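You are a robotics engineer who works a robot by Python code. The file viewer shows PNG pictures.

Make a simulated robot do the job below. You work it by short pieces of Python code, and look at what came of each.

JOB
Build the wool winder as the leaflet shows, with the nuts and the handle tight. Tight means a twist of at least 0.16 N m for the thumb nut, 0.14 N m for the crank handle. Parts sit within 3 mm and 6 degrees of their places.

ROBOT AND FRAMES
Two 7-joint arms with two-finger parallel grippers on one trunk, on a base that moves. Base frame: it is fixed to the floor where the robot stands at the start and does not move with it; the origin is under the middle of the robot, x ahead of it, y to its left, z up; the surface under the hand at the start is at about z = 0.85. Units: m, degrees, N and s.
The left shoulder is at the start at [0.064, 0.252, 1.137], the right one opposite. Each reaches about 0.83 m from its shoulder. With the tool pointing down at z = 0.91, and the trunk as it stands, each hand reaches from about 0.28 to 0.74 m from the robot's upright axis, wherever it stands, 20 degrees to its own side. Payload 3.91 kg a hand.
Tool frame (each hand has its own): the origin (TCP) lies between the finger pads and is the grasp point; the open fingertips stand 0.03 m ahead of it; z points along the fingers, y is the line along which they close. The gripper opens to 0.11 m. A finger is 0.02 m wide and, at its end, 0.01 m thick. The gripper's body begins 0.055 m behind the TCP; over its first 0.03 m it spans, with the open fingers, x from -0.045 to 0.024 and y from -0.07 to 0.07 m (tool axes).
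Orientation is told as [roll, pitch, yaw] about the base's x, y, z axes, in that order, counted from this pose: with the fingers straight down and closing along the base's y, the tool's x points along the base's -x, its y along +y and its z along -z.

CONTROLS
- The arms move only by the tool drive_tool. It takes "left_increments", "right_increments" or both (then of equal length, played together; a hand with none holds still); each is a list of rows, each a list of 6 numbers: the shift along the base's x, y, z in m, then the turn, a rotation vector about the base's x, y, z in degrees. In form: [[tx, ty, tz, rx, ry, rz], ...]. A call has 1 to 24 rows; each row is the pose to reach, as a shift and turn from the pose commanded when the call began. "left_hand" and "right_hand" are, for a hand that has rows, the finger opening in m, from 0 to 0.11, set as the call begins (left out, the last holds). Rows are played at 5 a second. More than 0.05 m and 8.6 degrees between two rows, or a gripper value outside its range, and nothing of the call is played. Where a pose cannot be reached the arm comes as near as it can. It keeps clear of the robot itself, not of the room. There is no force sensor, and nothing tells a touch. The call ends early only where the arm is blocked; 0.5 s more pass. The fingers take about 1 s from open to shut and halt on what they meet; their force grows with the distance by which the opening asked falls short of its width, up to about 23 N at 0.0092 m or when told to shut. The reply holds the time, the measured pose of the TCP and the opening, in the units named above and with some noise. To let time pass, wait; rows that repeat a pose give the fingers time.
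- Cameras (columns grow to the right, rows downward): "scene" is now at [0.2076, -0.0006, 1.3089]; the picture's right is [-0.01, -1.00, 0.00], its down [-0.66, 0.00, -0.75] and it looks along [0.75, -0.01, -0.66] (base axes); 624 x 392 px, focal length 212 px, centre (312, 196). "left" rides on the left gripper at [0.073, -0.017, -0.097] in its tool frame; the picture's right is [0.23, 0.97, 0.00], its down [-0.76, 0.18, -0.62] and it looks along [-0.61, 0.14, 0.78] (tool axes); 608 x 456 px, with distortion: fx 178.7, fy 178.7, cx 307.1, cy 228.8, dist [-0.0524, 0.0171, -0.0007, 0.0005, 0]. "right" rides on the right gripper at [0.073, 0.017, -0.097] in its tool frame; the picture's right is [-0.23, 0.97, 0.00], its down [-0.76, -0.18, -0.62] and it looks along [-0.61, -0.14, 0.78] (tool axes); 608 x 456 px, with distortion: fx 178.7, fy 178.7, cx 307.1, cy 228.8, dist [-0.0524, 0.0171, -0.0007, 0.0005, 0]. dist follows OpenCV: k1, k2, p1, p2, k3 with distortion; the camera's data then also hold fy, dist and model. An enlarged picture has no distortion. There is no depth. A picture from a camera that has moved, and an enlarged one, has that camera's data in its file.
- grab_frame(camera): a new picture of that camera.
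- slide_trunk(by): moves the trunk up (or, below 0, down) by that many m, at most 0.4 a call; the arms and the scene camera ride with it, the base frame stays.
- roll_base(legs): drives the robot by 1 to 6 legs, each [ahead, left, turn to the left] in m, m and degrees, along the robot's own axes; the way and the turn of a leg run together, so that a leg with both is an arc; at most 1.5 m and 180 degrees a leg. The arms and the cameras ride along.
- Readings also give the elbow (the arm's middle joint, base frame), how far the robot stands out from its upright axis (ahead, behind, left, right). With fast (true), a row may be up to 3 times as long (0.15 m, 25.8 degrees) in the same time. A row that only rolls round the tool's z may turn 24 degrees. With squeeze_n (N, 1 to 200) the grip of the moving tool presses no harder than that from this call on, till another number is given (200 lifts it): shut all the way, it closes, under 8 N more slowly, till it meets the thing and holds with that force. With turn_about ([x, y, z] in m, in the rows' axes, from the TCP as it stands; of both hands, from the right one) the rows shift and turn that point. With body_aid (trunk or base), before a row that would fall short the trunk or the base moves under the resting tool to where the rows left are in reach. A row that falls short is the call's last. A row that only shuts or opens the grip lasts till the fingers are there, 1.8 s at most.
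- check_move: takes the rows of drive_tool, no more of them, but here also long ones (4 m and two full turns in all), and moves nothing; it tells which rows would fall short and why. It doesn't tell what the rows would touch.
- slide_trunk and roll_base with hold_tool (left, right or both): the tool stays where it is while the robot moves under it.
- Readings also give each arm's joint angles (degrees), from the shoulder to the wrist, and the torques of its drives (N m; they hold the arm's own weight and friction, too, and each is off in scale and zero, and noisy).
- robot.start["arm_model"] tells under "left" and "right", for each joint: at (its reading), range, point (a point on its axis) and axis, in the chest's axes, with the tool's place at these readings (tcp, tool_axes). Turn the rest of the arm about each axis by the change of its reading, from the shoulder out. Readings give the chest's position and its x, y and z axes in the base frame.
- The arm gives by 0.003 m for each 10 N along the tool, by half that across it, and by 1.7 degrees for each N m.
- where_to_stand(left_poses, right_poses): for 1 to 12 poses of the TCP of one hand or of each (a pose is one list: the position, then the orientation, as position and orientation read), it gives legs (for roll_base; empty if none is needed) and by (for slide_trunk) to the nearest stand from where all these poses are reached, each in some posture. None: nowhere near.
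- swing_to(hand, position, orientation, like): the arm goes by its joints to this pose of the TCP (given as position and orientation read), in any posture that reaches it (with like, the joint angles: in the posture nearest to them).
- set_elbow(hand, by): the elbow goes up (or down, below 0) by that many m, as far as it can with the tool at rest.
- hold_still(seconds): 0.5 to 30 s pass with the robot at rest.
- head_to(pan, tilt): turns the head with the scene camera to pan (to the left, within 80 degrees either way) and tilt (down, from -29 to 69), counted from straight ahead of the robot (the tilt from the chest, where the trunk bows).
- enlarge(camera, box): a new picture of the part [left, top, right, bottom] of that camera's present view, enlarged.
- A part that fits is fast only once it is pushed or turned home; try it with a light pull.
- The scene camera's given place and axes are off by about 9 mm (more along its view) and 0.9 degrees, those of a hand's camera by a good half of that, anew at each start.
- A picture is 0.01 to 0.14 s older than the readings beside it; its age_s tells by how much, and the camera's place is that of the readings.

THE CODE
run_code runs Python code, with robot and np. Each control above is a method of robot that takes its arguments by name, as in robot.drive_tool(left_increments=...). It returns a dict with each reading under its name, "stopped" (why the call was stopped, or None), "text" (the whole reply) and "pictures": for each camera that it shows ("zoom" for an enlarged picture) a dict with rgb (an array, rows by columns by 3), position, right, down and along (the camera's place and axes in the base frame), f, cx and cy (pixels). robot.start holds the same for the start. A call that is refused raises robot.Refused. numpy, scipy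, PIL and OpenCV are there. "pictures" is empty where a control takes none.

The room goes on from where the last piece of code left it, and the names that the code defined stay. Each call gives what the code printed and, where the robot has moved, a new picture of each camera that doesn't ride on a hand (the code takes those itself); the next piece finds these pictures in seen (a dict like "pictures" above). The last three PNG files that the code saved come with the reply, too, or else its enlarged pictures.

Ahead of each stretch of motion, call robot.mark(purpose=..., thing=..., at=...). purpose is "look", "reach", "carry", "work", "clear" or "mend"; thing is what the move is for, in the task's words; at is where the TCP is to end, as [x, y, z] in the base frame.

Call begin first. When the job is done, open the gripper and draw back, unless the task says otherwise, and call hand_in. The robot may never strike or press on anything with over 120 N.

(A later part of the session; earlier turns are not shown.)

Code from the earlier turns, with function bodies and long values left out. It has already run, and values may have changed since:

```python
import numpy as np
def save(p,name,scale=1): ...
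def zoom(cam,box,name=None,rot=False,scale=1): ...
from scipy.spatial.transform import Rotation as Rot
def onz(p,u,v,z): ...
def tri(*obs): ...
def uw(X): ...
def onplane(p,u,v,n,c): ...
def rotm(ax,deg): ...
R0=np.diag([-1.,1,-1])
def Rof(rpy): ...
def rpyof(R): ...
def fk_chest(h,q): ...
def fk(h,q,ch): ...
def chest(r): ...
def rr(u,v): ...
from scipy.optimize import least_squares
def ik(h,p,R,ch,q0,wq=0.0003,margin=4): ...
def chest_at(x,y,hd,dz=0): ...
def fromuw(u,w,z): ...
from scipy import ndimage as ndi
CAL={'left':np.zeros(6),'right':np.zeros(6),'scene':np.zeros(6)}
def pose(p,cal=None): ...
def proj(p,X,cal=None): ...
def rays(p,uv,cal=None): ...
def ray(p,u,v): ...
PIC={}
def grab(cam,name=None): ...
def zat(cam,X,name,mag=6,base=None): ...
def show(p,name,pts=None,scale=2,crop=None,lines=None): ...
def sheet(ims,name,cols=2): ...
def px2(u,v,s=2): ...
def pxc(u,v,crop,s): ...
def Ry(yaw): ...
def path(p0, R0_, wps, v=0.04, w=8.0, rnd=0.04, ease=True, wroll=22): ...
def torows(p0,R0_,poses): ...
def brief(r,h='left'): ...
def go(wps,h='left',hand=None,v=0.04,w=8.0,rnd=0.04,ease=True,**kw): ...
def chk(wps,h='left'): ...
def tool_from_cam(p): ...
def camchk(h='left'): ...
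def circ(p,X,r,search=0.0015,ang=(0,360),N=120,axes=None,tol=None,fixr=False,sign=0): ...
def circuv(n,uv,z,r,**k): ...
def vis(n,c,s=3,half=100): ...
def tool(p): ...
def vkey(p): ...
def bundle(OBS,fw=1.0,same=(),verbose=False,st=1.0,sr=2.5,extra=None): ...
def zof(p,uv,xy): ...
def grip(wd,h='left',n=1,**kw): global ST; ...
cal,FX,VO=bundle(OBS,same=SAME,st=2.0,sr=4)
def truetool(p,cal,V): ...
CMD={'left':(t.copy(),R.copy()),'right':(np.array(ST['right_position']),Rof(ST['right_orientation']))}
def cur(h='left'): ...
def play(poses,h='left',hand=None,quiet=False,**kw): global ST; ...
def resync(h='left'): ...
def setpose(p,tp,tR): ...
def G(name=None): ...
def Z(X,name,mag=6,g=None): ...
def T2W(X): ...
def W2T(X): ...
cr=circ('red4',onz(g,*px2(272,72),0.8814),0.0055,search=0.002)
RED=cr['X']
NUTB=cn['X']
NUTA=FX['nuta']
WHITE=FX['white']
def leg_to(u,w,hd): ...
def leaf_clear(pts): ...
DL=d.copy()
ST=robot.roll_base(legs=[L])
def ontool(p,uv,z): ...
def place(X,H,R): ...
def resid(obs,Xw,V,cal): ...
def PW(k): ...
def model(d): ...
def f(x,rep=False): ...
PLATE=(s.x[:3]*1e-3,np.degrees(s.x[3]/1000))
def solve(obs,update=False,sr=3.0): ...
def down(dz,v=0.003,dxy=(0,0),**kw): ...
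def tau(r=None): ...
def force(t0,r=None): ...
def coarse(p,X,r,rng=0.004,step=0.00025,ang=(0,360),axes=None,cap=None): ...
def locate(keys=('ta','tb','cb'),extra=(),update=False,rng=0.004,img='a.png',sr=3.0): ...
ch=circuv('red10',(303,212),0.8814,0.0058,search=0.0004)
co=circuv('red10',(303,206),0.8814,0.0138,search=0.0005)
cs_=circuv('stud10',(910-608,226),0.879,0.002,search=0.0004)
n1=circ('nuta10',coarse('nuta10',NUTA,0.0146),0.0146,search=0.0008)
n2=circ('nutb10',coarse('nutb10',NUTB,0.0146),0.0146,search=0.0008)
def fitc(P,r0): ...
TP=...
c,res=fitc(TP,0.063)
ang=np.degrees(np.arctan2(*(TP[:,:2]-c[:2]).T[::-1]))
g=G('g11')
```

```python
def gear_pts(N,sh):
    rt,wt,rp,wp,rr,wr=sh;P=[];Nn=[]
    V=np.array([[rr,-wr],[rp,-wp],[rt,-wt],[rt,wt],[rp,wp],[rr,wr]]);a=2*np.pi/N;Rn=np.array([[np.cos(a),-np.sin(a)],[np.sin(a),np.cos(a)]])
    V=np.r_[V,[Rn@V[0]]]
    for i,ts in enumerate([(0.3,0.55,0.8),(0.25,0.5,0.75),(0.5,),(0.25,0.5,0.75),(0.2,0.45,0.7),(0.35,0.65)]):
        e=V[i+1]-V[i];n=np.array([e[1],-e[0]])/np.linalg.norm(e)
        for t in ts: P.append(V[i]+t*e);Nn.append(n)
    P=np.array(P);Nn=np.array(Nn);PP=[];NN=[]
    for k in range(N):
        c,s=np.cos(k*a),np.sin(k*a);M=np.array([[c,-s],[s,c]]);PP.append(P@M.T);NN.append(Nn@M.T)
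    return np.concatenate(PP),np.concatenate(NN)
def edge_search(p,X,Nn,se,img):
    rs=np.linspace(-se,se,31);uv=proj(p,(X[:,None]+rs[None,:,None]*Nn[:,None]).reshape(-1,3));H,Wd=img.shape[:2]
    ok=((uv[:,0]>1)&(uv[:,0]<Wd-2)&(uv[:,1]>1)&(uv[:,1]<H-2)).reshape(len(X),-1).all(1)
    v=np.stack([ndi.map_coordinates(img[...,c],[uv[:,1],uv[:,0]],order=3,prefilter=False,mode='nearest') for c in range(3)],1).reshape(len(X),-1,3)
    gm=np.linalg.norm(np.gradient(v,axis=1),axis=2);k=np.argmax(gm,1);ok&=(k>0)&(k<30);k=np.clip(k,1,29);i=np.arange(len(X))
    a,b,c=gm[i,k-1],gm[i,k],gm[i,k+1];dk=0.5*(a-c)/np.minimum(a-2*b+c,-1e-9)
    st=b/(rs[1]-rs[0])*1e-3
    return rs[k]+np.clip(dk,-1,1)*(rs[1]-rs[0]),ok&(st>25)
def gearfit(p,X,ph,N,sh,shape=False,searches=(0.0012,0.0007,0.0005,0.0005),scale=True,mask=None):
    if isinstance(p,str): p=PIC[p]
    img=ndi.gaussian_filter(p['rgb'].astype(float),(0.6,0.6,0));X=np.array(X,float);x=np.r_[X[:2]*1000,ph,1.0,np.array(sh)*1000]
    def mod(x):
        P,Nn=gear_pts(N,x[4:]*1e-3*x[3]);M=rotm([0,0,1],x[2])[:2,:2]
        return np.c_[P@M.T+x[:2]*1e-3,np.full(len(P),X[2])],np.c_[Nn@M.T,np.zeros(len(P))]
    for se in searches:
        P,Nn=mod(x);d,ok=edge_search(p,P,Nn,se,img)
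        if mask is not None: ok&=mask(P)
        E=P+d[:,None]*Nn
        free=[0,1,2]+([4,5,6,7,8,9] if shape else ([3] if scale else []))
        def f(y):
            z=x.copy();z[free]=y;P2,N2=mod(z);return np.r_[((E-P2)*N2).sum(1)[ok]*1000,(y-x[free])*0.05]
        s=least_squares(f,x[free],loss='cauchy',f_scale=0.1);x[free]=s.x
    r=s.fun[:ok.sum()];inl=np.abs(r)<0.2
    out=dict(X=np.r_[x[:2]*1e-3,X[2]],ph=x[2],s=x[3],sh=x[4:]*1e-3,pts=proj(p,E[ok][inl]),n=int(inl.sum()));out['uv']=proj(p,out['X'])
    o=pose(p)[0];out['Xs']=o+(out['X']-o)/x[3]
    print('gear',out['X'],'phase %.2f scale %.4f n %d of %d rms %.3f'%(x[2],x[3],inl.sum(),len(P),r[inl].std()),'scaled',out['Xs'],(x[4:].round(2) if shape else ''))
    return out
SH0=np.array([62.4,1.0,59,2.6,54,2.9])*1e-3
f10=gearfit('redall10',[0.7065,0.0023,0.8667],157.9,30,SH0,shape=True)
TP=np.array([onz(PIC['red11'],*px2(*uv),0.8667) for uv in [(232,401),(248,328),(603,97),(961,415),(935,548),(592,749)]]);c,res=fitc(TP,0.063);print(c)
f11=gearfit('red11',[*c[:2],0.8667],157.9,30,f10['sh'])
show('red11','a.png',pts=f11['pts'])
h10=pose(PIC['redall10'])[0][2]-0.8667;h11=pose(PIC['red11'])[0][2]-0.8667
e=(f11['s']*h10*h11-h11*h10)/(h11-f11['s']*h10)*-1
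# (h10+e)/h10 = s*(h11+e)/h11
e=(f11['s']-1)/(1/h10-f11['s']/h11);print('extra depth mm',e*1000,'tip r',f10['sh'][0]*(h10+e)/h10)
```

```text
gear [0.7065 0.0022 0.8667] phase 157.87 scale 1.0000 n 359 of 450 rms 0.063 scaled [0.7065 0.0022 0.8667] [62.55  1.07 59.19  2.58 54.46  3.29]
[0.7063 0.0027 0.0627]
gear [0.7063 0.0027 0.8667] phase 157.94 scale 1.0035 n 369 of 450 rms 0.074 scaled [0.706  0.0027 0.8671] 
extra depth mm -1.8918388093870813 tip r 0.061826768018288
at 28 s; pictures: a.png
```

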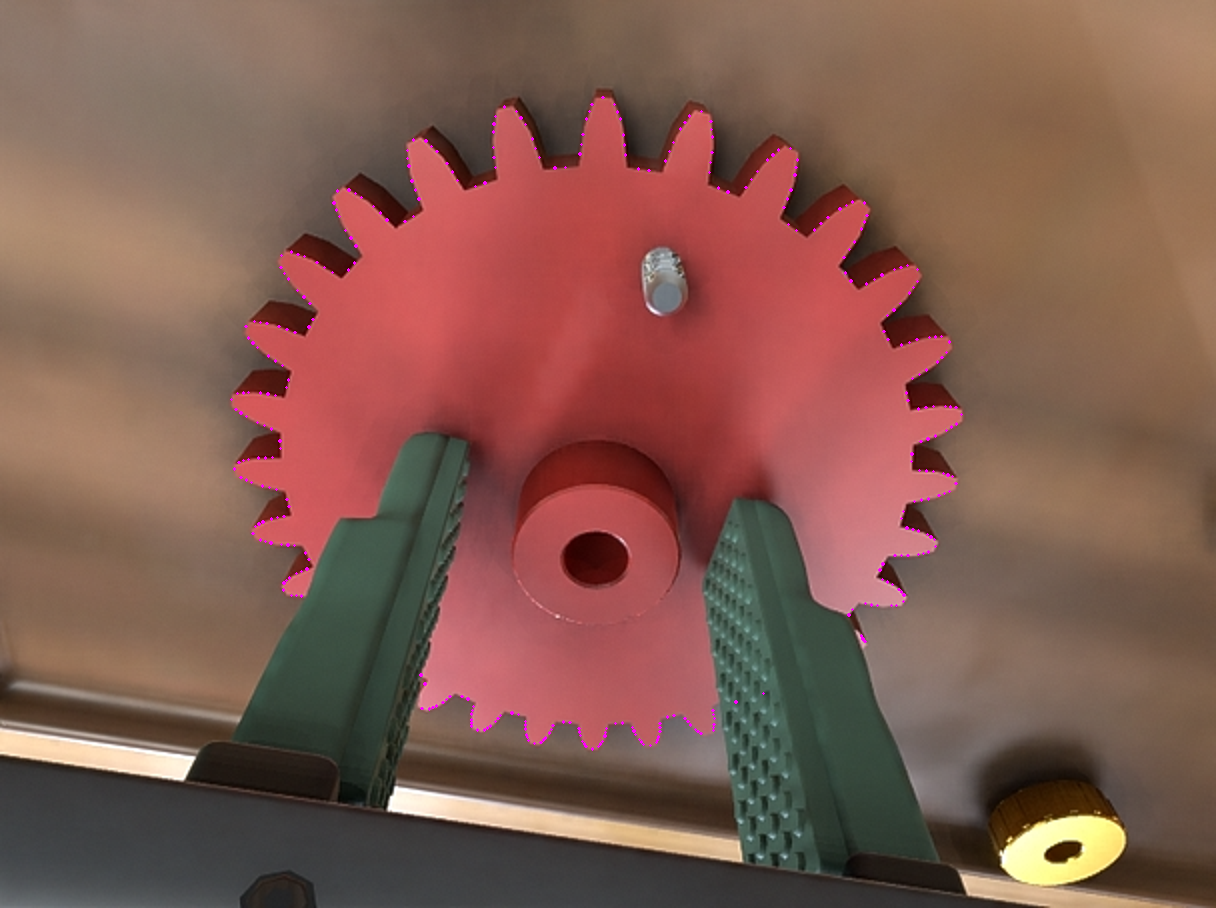

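```python
SHR=f10['sh']*60e-3/f10['sh'][2];print(SHR)
grip(0.0)
def gear_in_tool(name,N,sh,X0,ph0,mag=2.4,at=(0.012,0,0.03),**k):
    p=zat('left',proj(G(),T2W(at)),name,mag);setpose(p,np.zeros(3),R0)   # tool frame drawn as a world with z up: X_world=R0@X_tool
    f=gearfit(p,R0@np.array(X0),ph0,N,sh,**k);print('   in tool',R0@f['Xs'],'phase from +x_tool',(f['ph']-180));return f
fr=gear_in_tool('red12',30,SHR,[0.0005,0,0.0321],180)
robot.mark(purpose='carry',thing='large red gear',at=[*PW('ta')[:2],0.909])
p,R=cur();HR=R0@fr['Xs']+[0,0,0.010]
yawR=PLATE[1]+180-(fr['ph']-180);R2=Ry(yawR);print(yawR)
ta_=PW('ta')
go([(p+[0,0,0.085],R),(place(ta_+[0,0,0.045],HR,R2),Ry(yawR-8)),(place(ta_+[0,0,0.005],HR,R2),R2)],v=0.04)
g=G('g13');show(g,'a.png')
fr2=gear_in_tool('red13',30,SHR,R0@fr['Xs'],fr['ph']);show('red13','b.png',pts=fr2['pts'])
```

```text
[0.0634 0.0011 0.06   0.0026 0.0552 0.0033]
t 28.6 stopped None | pos [0.7087, 0.0017, 0.896] rpy [0.3, 0.0, -22.2] w 0.0274 
   q [104.7, 98.6, -87.9, 115.3, 87.2, -80.2, 33.4] tau [5.62, 2.79, 9.81, 0.28, 0.1, 0.07, 0.07] elbow [0.4015 0.3939 1.1389] chest z 1.1437
gear [-0.0004 -0.0003 -0.0321] phase 180.00 scale 0.9997 n 358 of 450 rms 0.080 scaled [-0.0004 -0.0003 -0.0321] 
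   in tool [ 0.0004 -0.0003  0.0321] phase from +x_tool 0.0033990719858536522
58.96271496332275
t 31.9 stopped None | pos [0.766, -0.323, 0.9528] rpy [0.3, 0.0, 59.0] w 0.0274 
   q [114.3, 44.2, -85.1, 79.8, 87.9, -93.0, 133.1] tau [19.76, 0.56, 11.3, 0.08, 0.1, -0.06, 0.04] elbow [0.626  0.1877 1.1291] chest z 1.1454
   read-cmd mm [ 0.6 -0.2 -1.4]
gear [-0.0003 -0.0002 -0.0321] phase 180.03 scale 0.9993 n 314 of 450 rms 0.084 scaled [-0.0003 -0.0002 -0.0322] 
   in tool [ 0.0003 -0.0002  0.0322] phase from +x_tool 0.030832756709969544
at 32 s; pictures: scene, a.png, b.png
```

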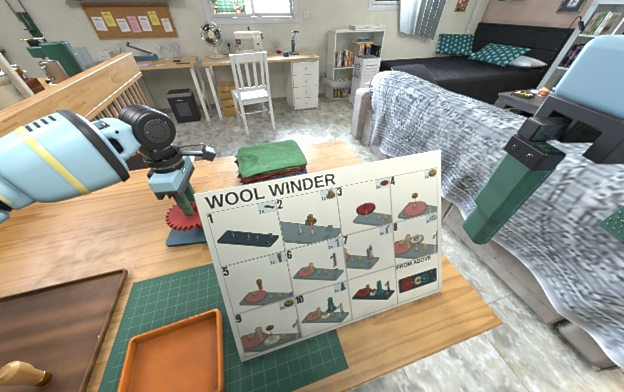

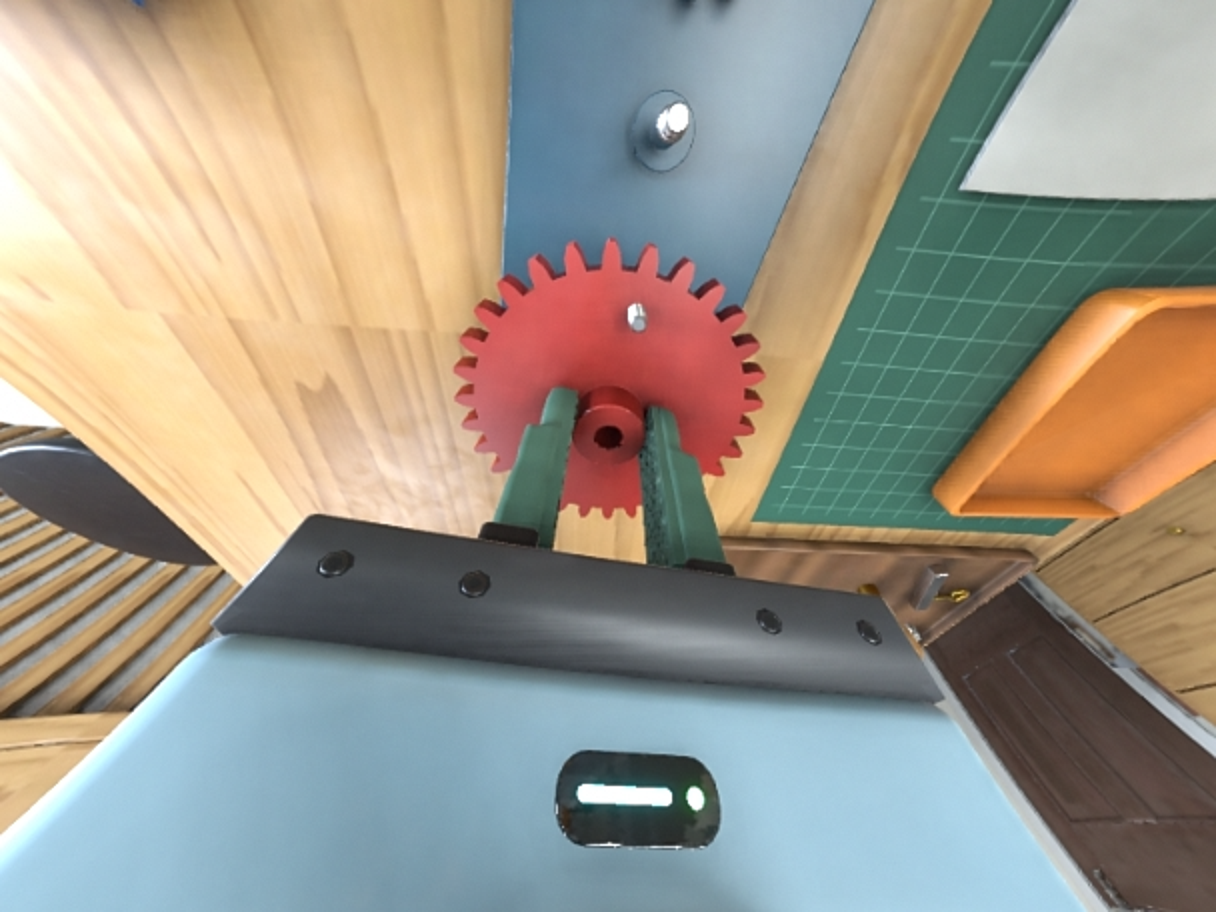

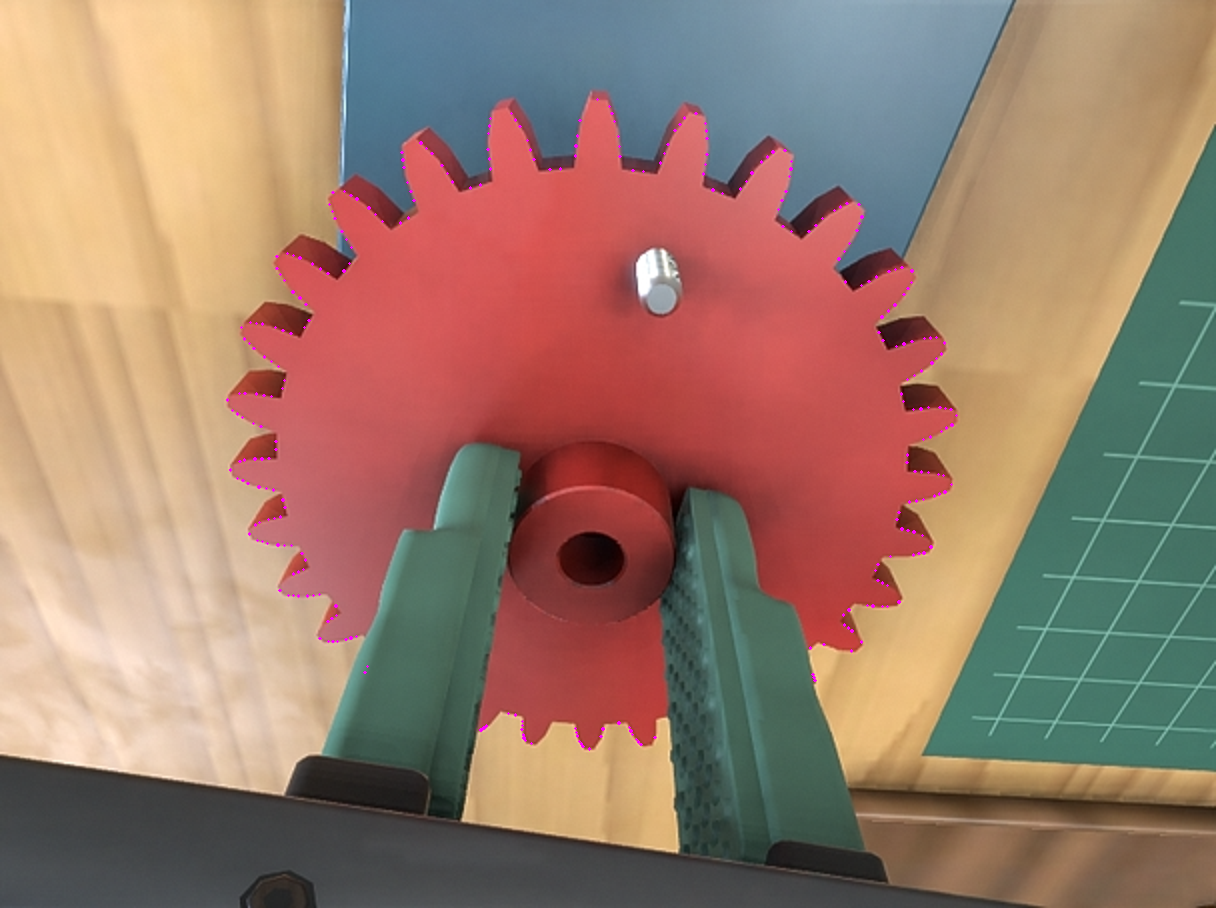

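```python
HR=R0@fr2['Xs']+[0,0,0.010]
tt,tRR=locate(('tb','cb'));print('bottom - stud top',(tt+tRR@HR-PW('ta'))*1000)
zat('scene',(185,228),'S13');show('S13','b.png')
```

```text
seen-cmd mm [-0.84  0.32  0.2 ] deg [ 0.08  0.03 -0.  ] res [0.02, 0.03]
bottom - stud top [-0.8567  0.463   5.1111]
at 32 s; pictures: a.png, b.png
```

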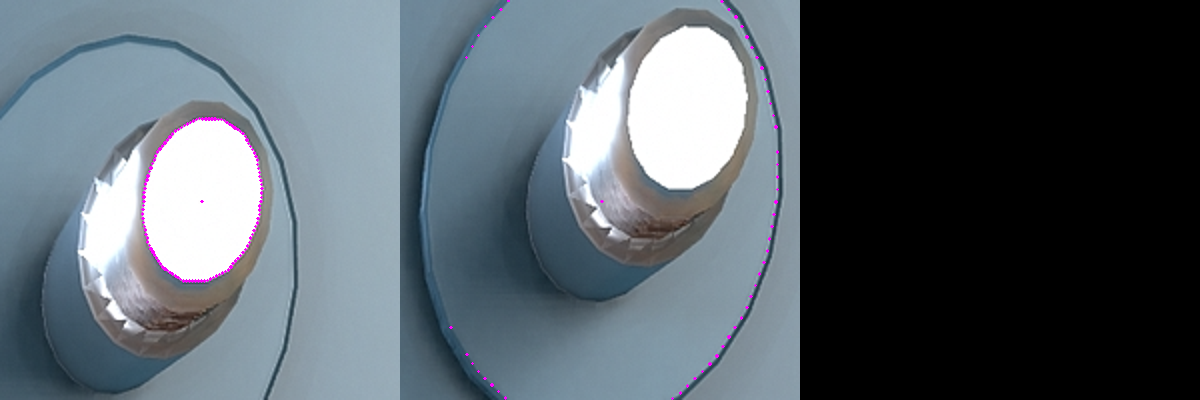

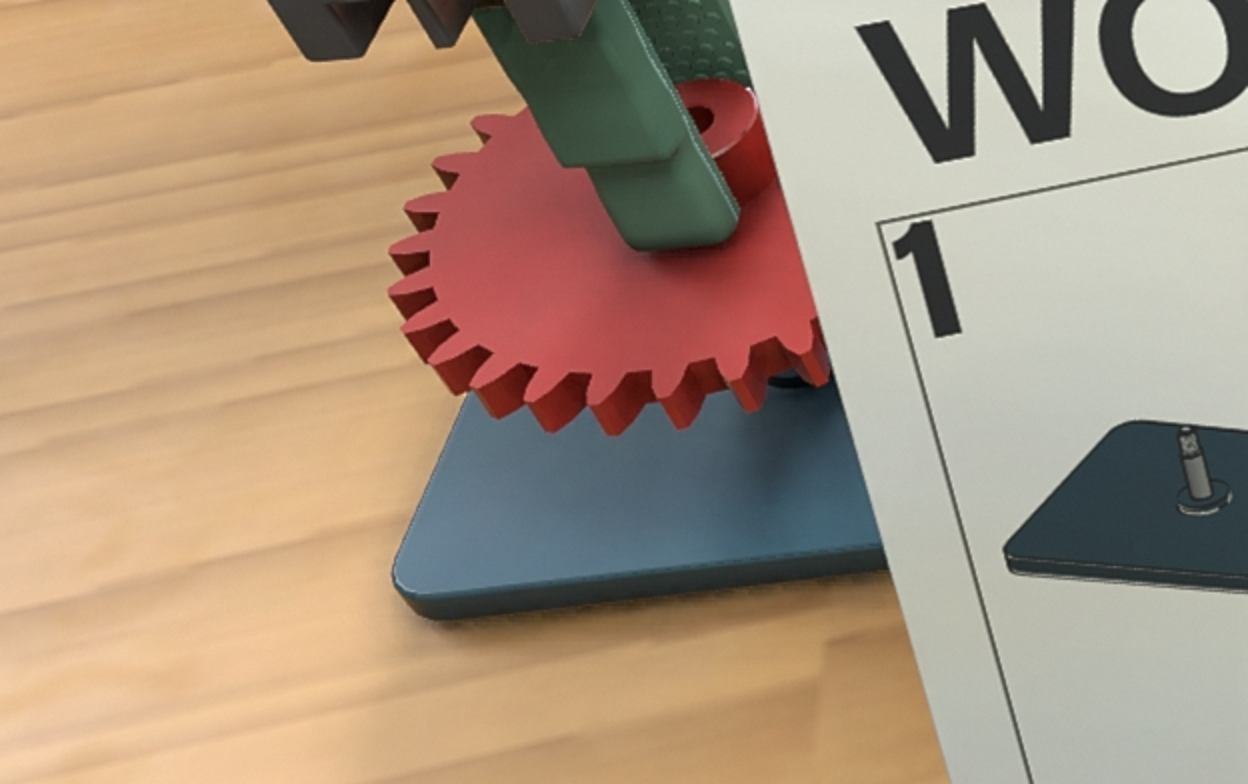

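```python
CMD['left']=(tt,tRR);t0=tau();R=tRR
play([(place(PW('ta')+[0,0,d],HR,R),R) for d in [0.002,-0.002,-0.007,-0.012,-0.016,-0.019]])
force(t0);tt,tRR=locate(('tb','cb'));print('bottom - stud top',(tt+tRR@HR-PW('ta'))*1000)
```

```text
t 33.4 stopped None | pos [0.766, -0.3237, 0.9294] rpy [0.4, -0.1, 58.8] w 0.0274 
   q [112.0, 44.0, -85.4, 79.3, 86.6, -90.9, 132.7] tau [19.79, 0.89, 11.77, 0.44, -0.02, 0.34, 0.08] elbow [0.626  0.1903 1.1181] chest z 1.1453
   read-cmd mm [ 0.6 -0.7 -0.9]
   force of hand on world N [-0.  -0.3 -0.1] moment [-0.27 -0.21  0.04]
seen-cmd mm [ 0.61 -0.01 -0.19] deg [0.15 0.05 0.  ] res [0.03, 0.05]
bottom - stud top [  0.5656   0.1008 -19.1899]
at 33 s; pictures: scene, a.png
```

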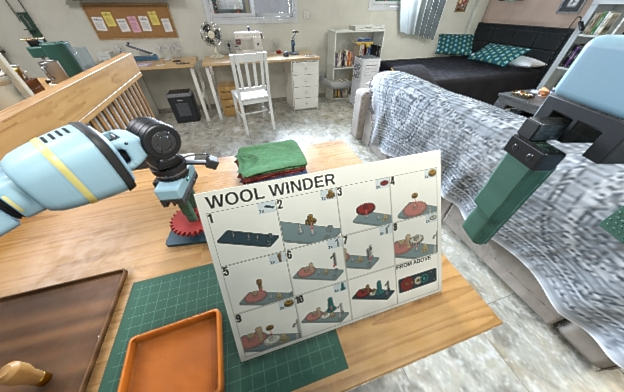

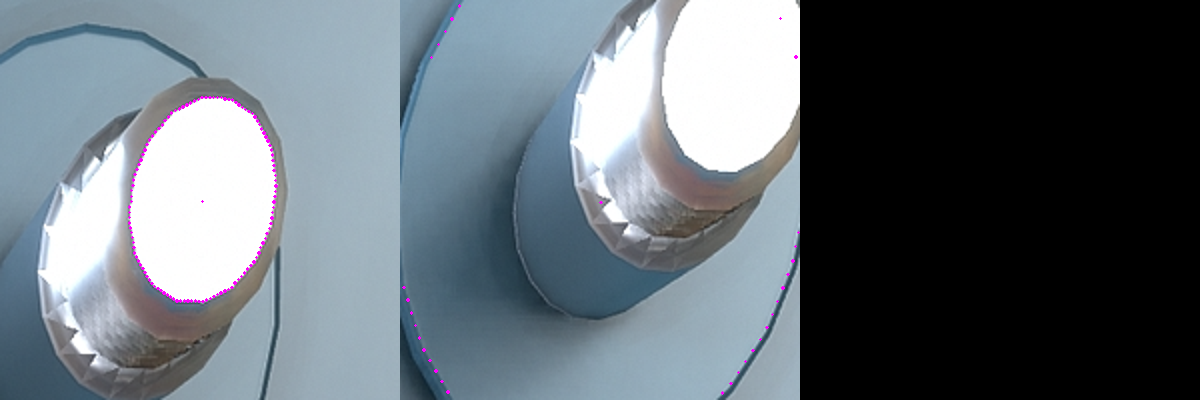

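```python
t0=tau()
play([(place(PW('ta')+[-0.0002,0,d],HR,R),R) for d in [-0.024,-0.031,-0.037,-0.0405,-0.0422]])
force(t0);tt,tRR=locate(('tb','cb'));print('bottom - collar',(tt+tRR@HR-PW('ca'))*1000)
Z(T2W([0,0,0.015]),'red14');show('red14','b.png',pts=proj(PIC['red14'],PW('ta')))
```

```text
t 34.5 stopped None | pos [0.7668, -0.3235, 0.9081] rpy [0.2, 0.0, 58.8] w 0.0274 
   q [109.8, 44.0, -85.6, 79.2, 85.3, -88.8, 132.6] tau [17.5, 1.03, 10.04, 0.16, 0.15, -0.1, -0.04] elbow [0.6286 0.1893 1.107 ] chest z 1.1454
   read-cmd mm [ 1.6 -0.5  1. ]
   force of hand on world N [-0.4  1.4 -3.7] moment [ 0.11  0.19 -0.11]
seen-cmd mm [0.57 0.09 1.67] deg [ 0.1  -0.01  0.  ] res [0.01, 0.03]
bottom - collar [ 0.3756  0.1716 -0.6473]
at 35 s; pictures: scene, a.png, b.png
```

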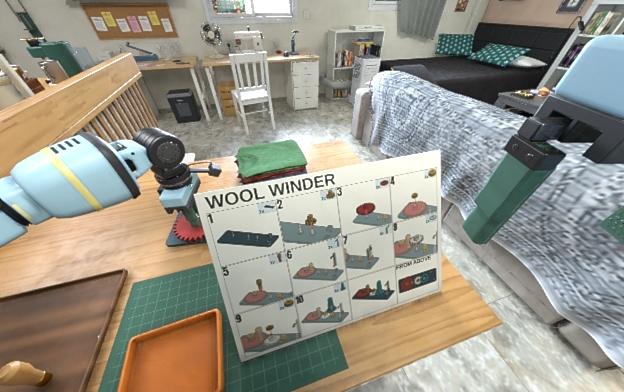

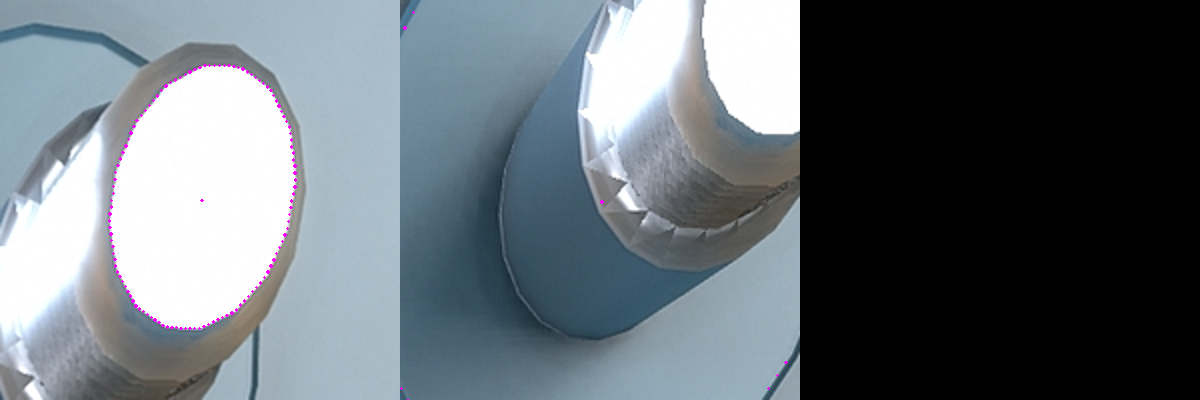

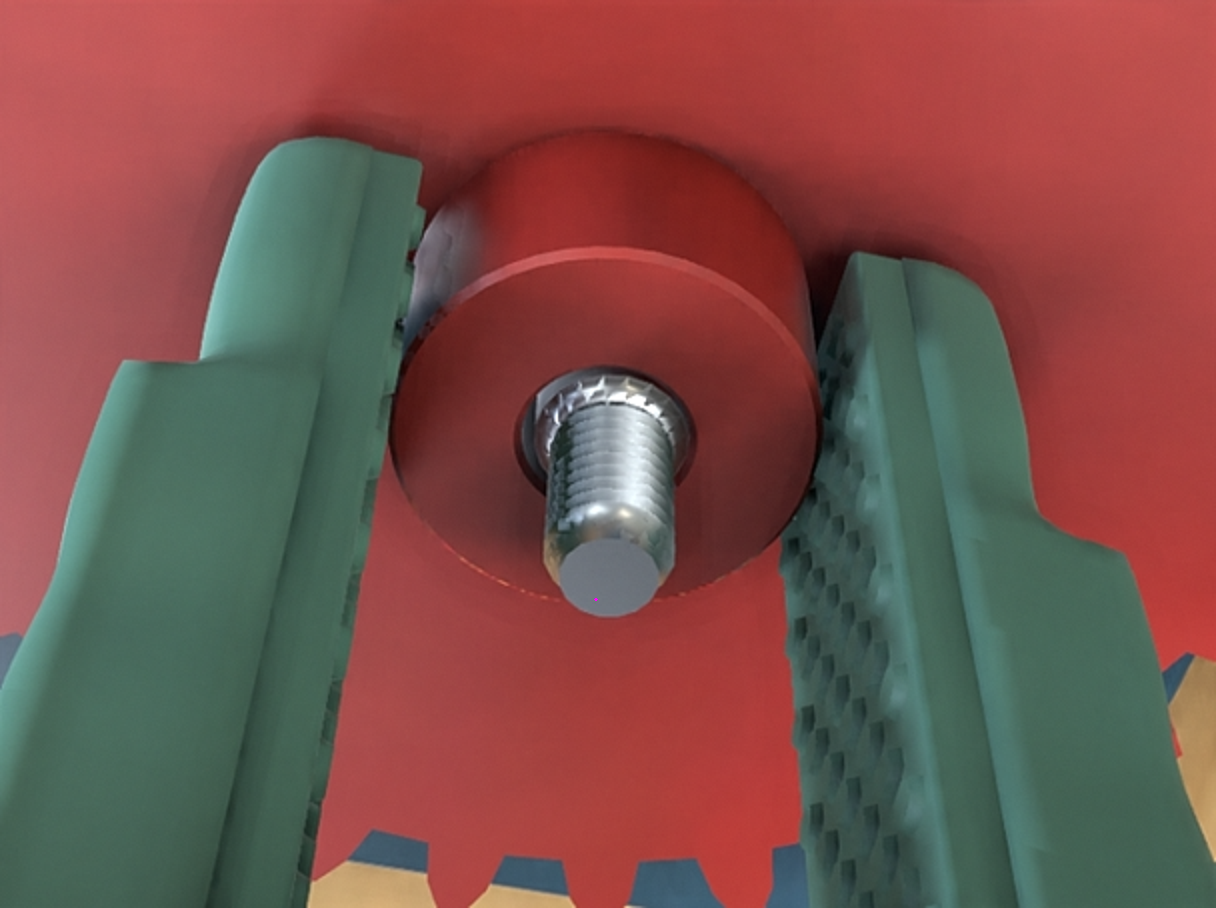

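```python
def q7for(X,yaw,h='left'):
    q,e=ik(h,np.array(X),Ry(yaw),chest(ST),np.array(ST[h+'_joint angles']));return q.round(),round(e,2)
print(q7for([*NUTA[:2],0.888],95))
robot.mark(purpose='clear',thing='large red gear',at=[0.765,-0.323,0.97])
p,R=cur()
play([(p+[0,0,0.002],R)],hand=0.041,quiet=True)
robot.mark(purpose='reach',thing='thumb nut',at=[NUTA[0],NUTA[1],0.887])
go([(p+[0,0,0.075],R),([NUTA[0],NUTA[1]-0.01,0.985],Ry(95)),([NUTA[0],NUTA[1],0.915],Ry(95))],v=0.045)
g=G('g15');show(g,'a.png');Z(NUTA,'nut15',6,g);Z(FX['lp0'],'lp15',6,g);Z(FX['lp2'],'lpend15',6,g);Z(WHITE,'white15',3,g)
sheet([show(n,None,scale=1) for n in ['nut15','lp15','lpend15','white15']],'b.png')
```

```text
(array([109., 120., -96., 110.,  89., -76., 123.]), np.float64(0.0))
t 38.7 stopped None | pos [0.6754, 0.172, 0.9133] rpy [-0.1, 0.0, 95.3] w 0.0417 
   q [116.3, 121.3, -96.1, 110.5, 87.9, -84.0, 123.2] tau [-0.71, 0.88, 10.55, 0.22, 0.02, -0.05, 0.1] elbow [0.2715 0.4054 1.1372] chest z 1.1476
   read-cmd mm [ 0.9 -0.7 -1.7]
at 39 s; pictures: scene, a.png, b.png
```

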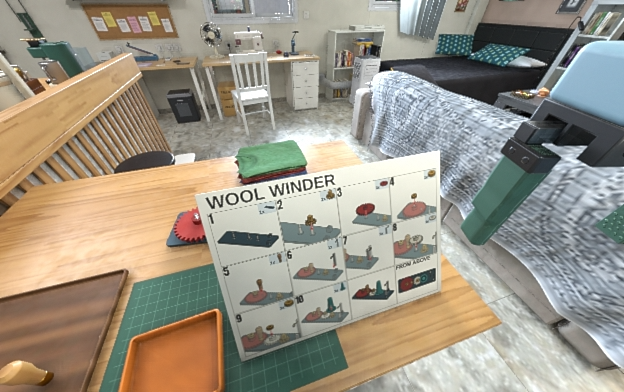

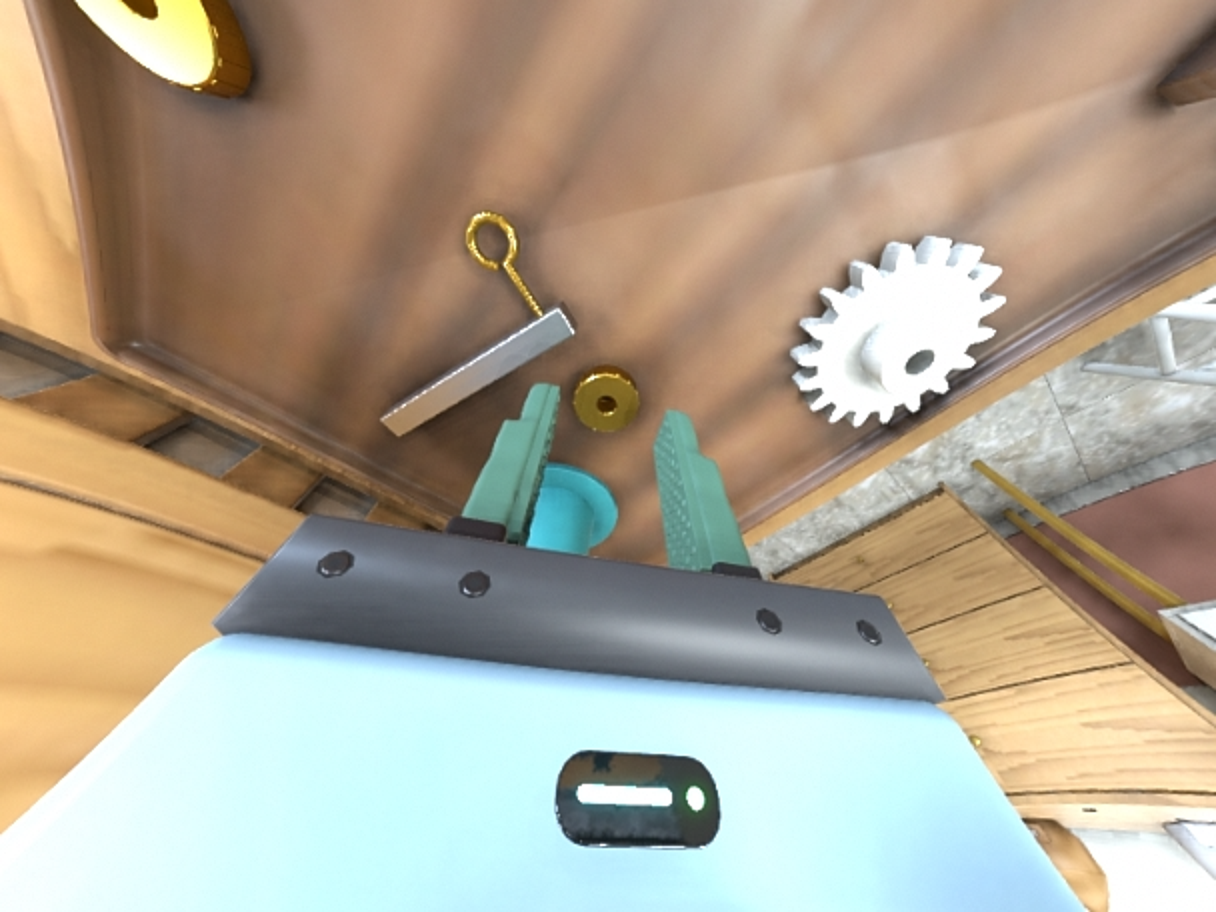

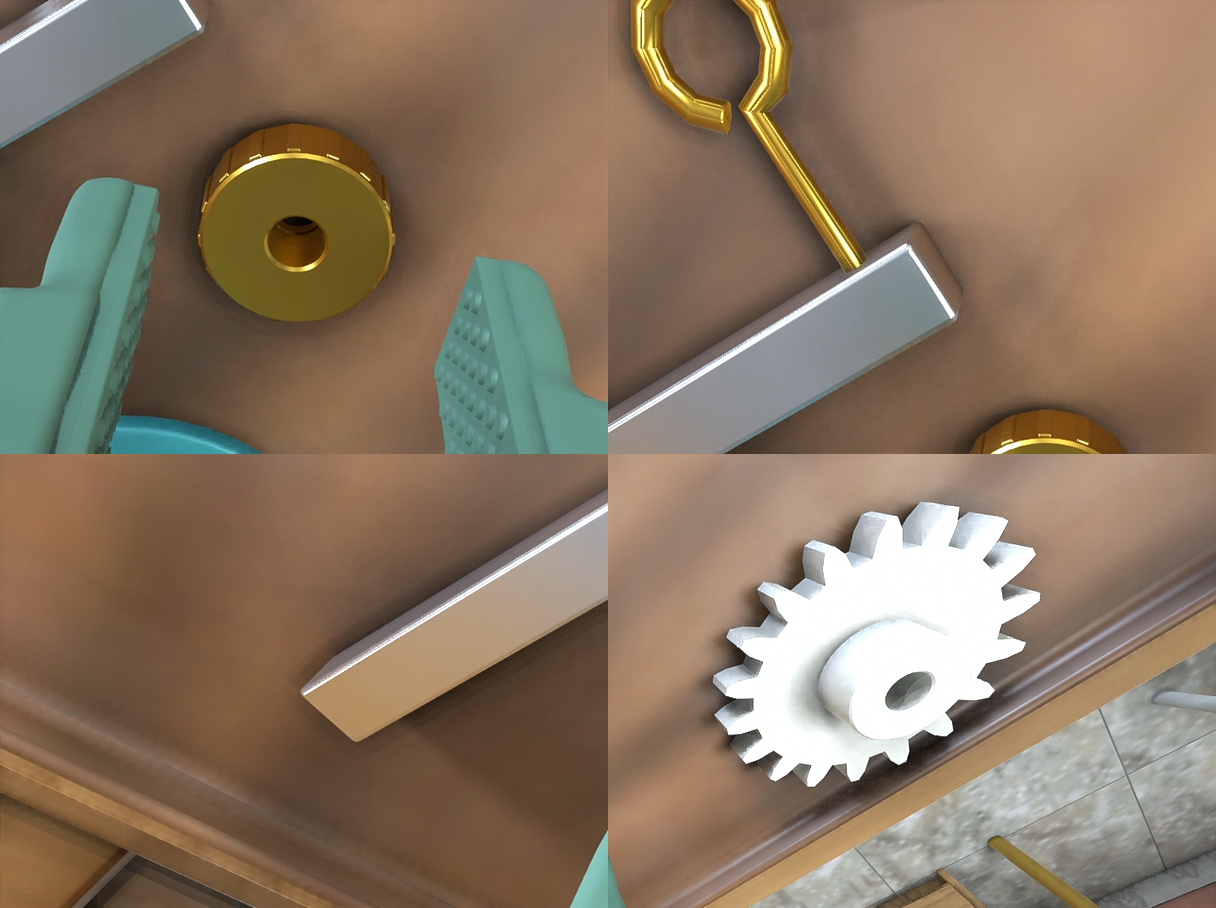

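```python
n15=circ('nut15',onz(PIC['nut15'],296,240,0.8702),0.0146,search=0.0005);h15=circ('nut15',n15['X'],0.0047,search=0.0003);w15=circ('white15',onz(PIC['white15'],302,237,0.8814),0.0054,search=0.0005)
print(n15['X'],n15['r'],h15['X'],h15['r'],w15['X'],w15['r'])
for k in ['lp0','lp1','lp2','lp3','white','nuta']: pass
def solveX(obs,XM,update=False,sr=3.0):
    def f(V):
        res=[]
        for o in obs:
            e,L=resid(o,XM[o[1]],V*1e-3,CAL['left']);res+=list(e/(0.7*L))
        return np.r_[res,V[:3]/3,V[3:]/sr]
    s=least_squares(f,np.zeros(6),loss='soft_l1',f_scale=2);V=s.x*1e-3
    tp,tR=CMD['left'];tt=tp+V[:3];tRR=Rot.from_rotvec(V[3:]).as_matrix()@tR
    print('seen-cmd mm',s.x[:3].round(2),'deg',np.degrees(V[3:]).round(2),'res',[round(float(np.linalg.norm(resid(o,XM[o[1]],V,CAL['left'])[0])),2) for o in obs])
    if update: CMD['left']=(tt,tRR)
    return tt,tRR
tt,tRR=solveX([('lp15','lp0',302,246),('lp15','lp1',348,319),('lpend15','lp2',302,239),('lpend15','lp3',356,288),('white15','white',*w15['uv']),('nut15','nuta',*n15['uv'])],FX)
print(tRR.T@(FX['nuta']-tt))
sheet([vis('nut15',n15,2.5,120),vis('nut15',h15,6,50)],'a.png')
```

```text
[0.6755 0.1747 0.8702] 0.01444477782772273 [0.6755 0.1748 0.8702] 0.004370790062791838 [0.5677 0.112  0.8814] 0.005341510153570811
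seen-cmd mm [-0.61 -1.81 -1.16] deg [-0.05  0.06  0.37] res [0.08, 0.37, 0.18, 0.28, 0.09, 0.42]
[-0.0018 -0.0008  0.0443]
at 39 s; pictures: a.png
```

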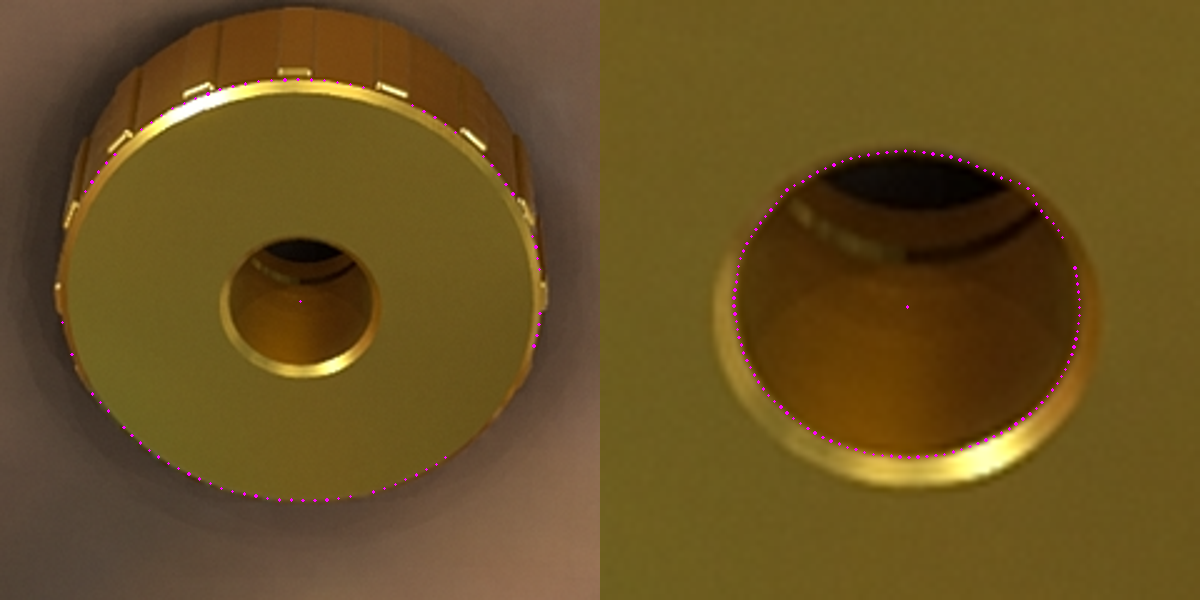

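```python
p,R=cur();tgt=T2W([-0.0016,-0.0006,0.0255])
go([(tgt,Ry(95))],v=0.015)
grip(0.0)
def ZT(at,name,mag=6):
    p=zat('left',proj(G(),T2W(at)),name,mag);setpose(p,np.zeros(3),R0);return p
RN=0.01450
def nut_in_tool(name,X0=(0,0,0.019),show_=None):
    p=ZT([0,0,X0[2]],name);X=R0@np.array(X0)
    h=circ(p,coarse(p,X,0.0044,0.003,0.0002),0.0044,search=0.0003)
    c=circ(p,h['X'],RN,search=0.0006)
    o=pose(p)[0];Xs=o+(c['X']-o)*RN/c['r']
    print('nut: at given z',R0@c['X'],'r',round(c['r']*1000,2),'inl',round(c['frac'],2),'hole',R0@h['X'],round(h['r']*1000,2),'| by size',R0@Xs)
    if show_: show(p,show_,pts=np.r_[c['pts'],h['pts']])
    return R0@c['X'],R0@Xs
nut_in_tool('nut16',show_='a.png')
```

```text
t 39.8 stopped None | pos [0.6749, 0.1738, 0.8872] rpy [-0.2, 0.0, 95.3] w 0.0417 
   q [115.5, 120.7, -100.3, 109.4, 86.7, -79.2, 122.9] tau [-1.0, 0.35, 9.91, -0.11, 0.03, 0.24, -0.02] elbow [0.2735 0.4053 1.1342] chest z 1.1476
   read-cmd mm [-0.  -0.5 -2.3]
t 40.3 stopped None | pos [0.675, 0.1739, 0.8871] rpy [0.0, -0.1, 95.0] w 0.0282 
   q [115.4, 120.7, -100.2, 109.4, 86.7, -79.2, 122.6] tau [-1.0, 0.53, 10.13, 0.12, 0.05, 0.13, -0.03] elbow [0.2735 0.4053 1.1342] chest z 1.1476
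nut: at given z [ 0.0006 -0.0002  0.019 ] r 14.45 inl 0.62 hole [ 0.0006 -0.0002  0.019 ] 4.37 | by size [ 0.0003 -0.0001  0.0194]
at 40 s; pictures: scene, a.png
```

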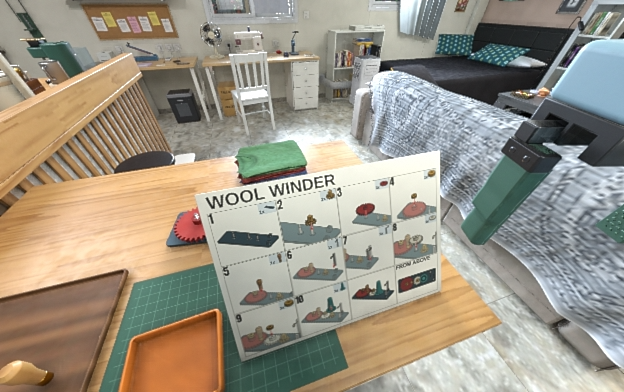

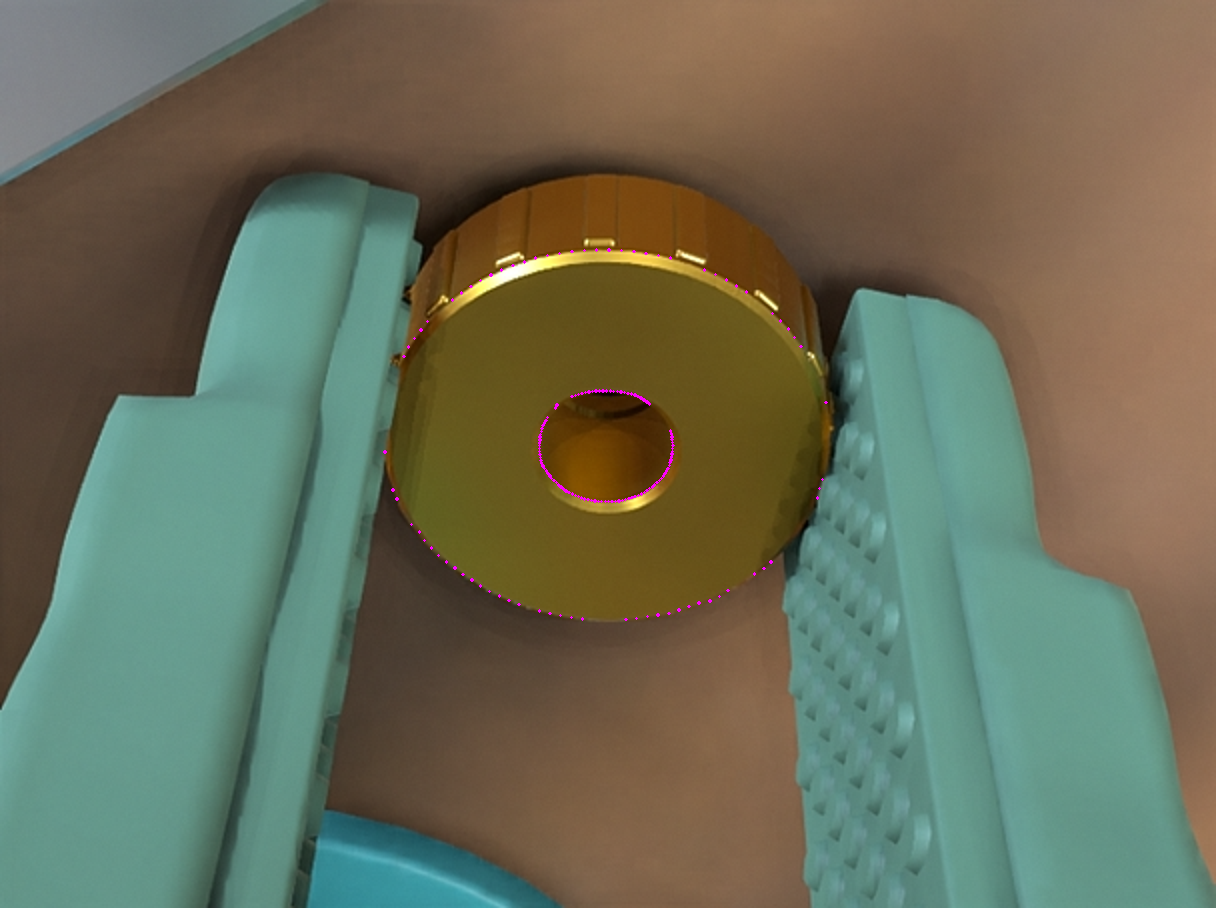

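```python
p16=PIC['nut16'];cN=R0@np.array([0.0005,-0.0002,0.0191]);o=pose(p16)[0];dirc=(o-cN)*[1,1,0];dirc/=np.linalg.norm(dirc)
print('bottom edge z',zof(p16,px2(606,174),cN+dirc*0.0146))
HN=np.array([0.0005,-0.0002,0.0315])
robot.mark(purpose='carry',thing='thumb nut',at=[*PW('ta')[:2],0.935])
p,R=cur();R2=Ry(92);ta_=PW('ta')
go([(p+[0,0,0.085],R),(place(ta_+[0,0,0.035],HN,R2),R2),(place(ta_+[0,0,0.004],HN,R2),R2)],v=0.045)
g=G('g17');show(g,'a.png')
ZRED=PW('ca')[2]+0.010
Z(PW('ca')+[0,0,0.01]+DL*0.01,'red17',2.6,g)
f=gearfit('red17',[*PW('ca')[:2],ZRED],PLATE[1],30,SHR,searches=(0.002,0.0012,0.0006,0.0005));show('red17','b.png',pts=f['pts'])
print('gear seen - model',(f['Xs']-[*PW('ca')[:2],ZRED])*1000)
tt,tRR=locate(('tb','cb'),img='c.png');print('bottom - stud top',(tt+tRR@HN-PW('ta'))*1000)
```

```text
bottom edge z (np.float64(-0.02884873078383024), np.float64(0.0005323461211279126))
t 43.8 stopped None | pos [0.7661, -0.3215, 0.94] rpy [0.1, 0.2, 92.3] w 0.0281 
   q [114.3, 44.6, -86.7, 80.1, 88.1, -91.0, 166.5] tau [18.61, 0.91, 10.71, 0.04, 0.1, 0.03, -0.03] elbow [0.6266 0.1904 1.1247] chest z 1.1438
   read-cmd mm [ 0.9  1.3 -2.5]
gear [ 0.7661 -0.3231  0.8771] phase -121.45 scale 1.0090 n 348 of 450 rms 0.068 scaled [ 0.7662 -0.3238  0.8786] 
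gear seen - model [ 0.7587 -0.5348  1.4372]
seen-cmd mm [ 0.14  0.54 -1.47] deg [-0.02  0.02 -0.  ] res [0.01, 0.02]
bottom - stud top [0.1297 0.5258 2.5325]
at 44 s; pictures: scene, a.png, b.png, c.png
```

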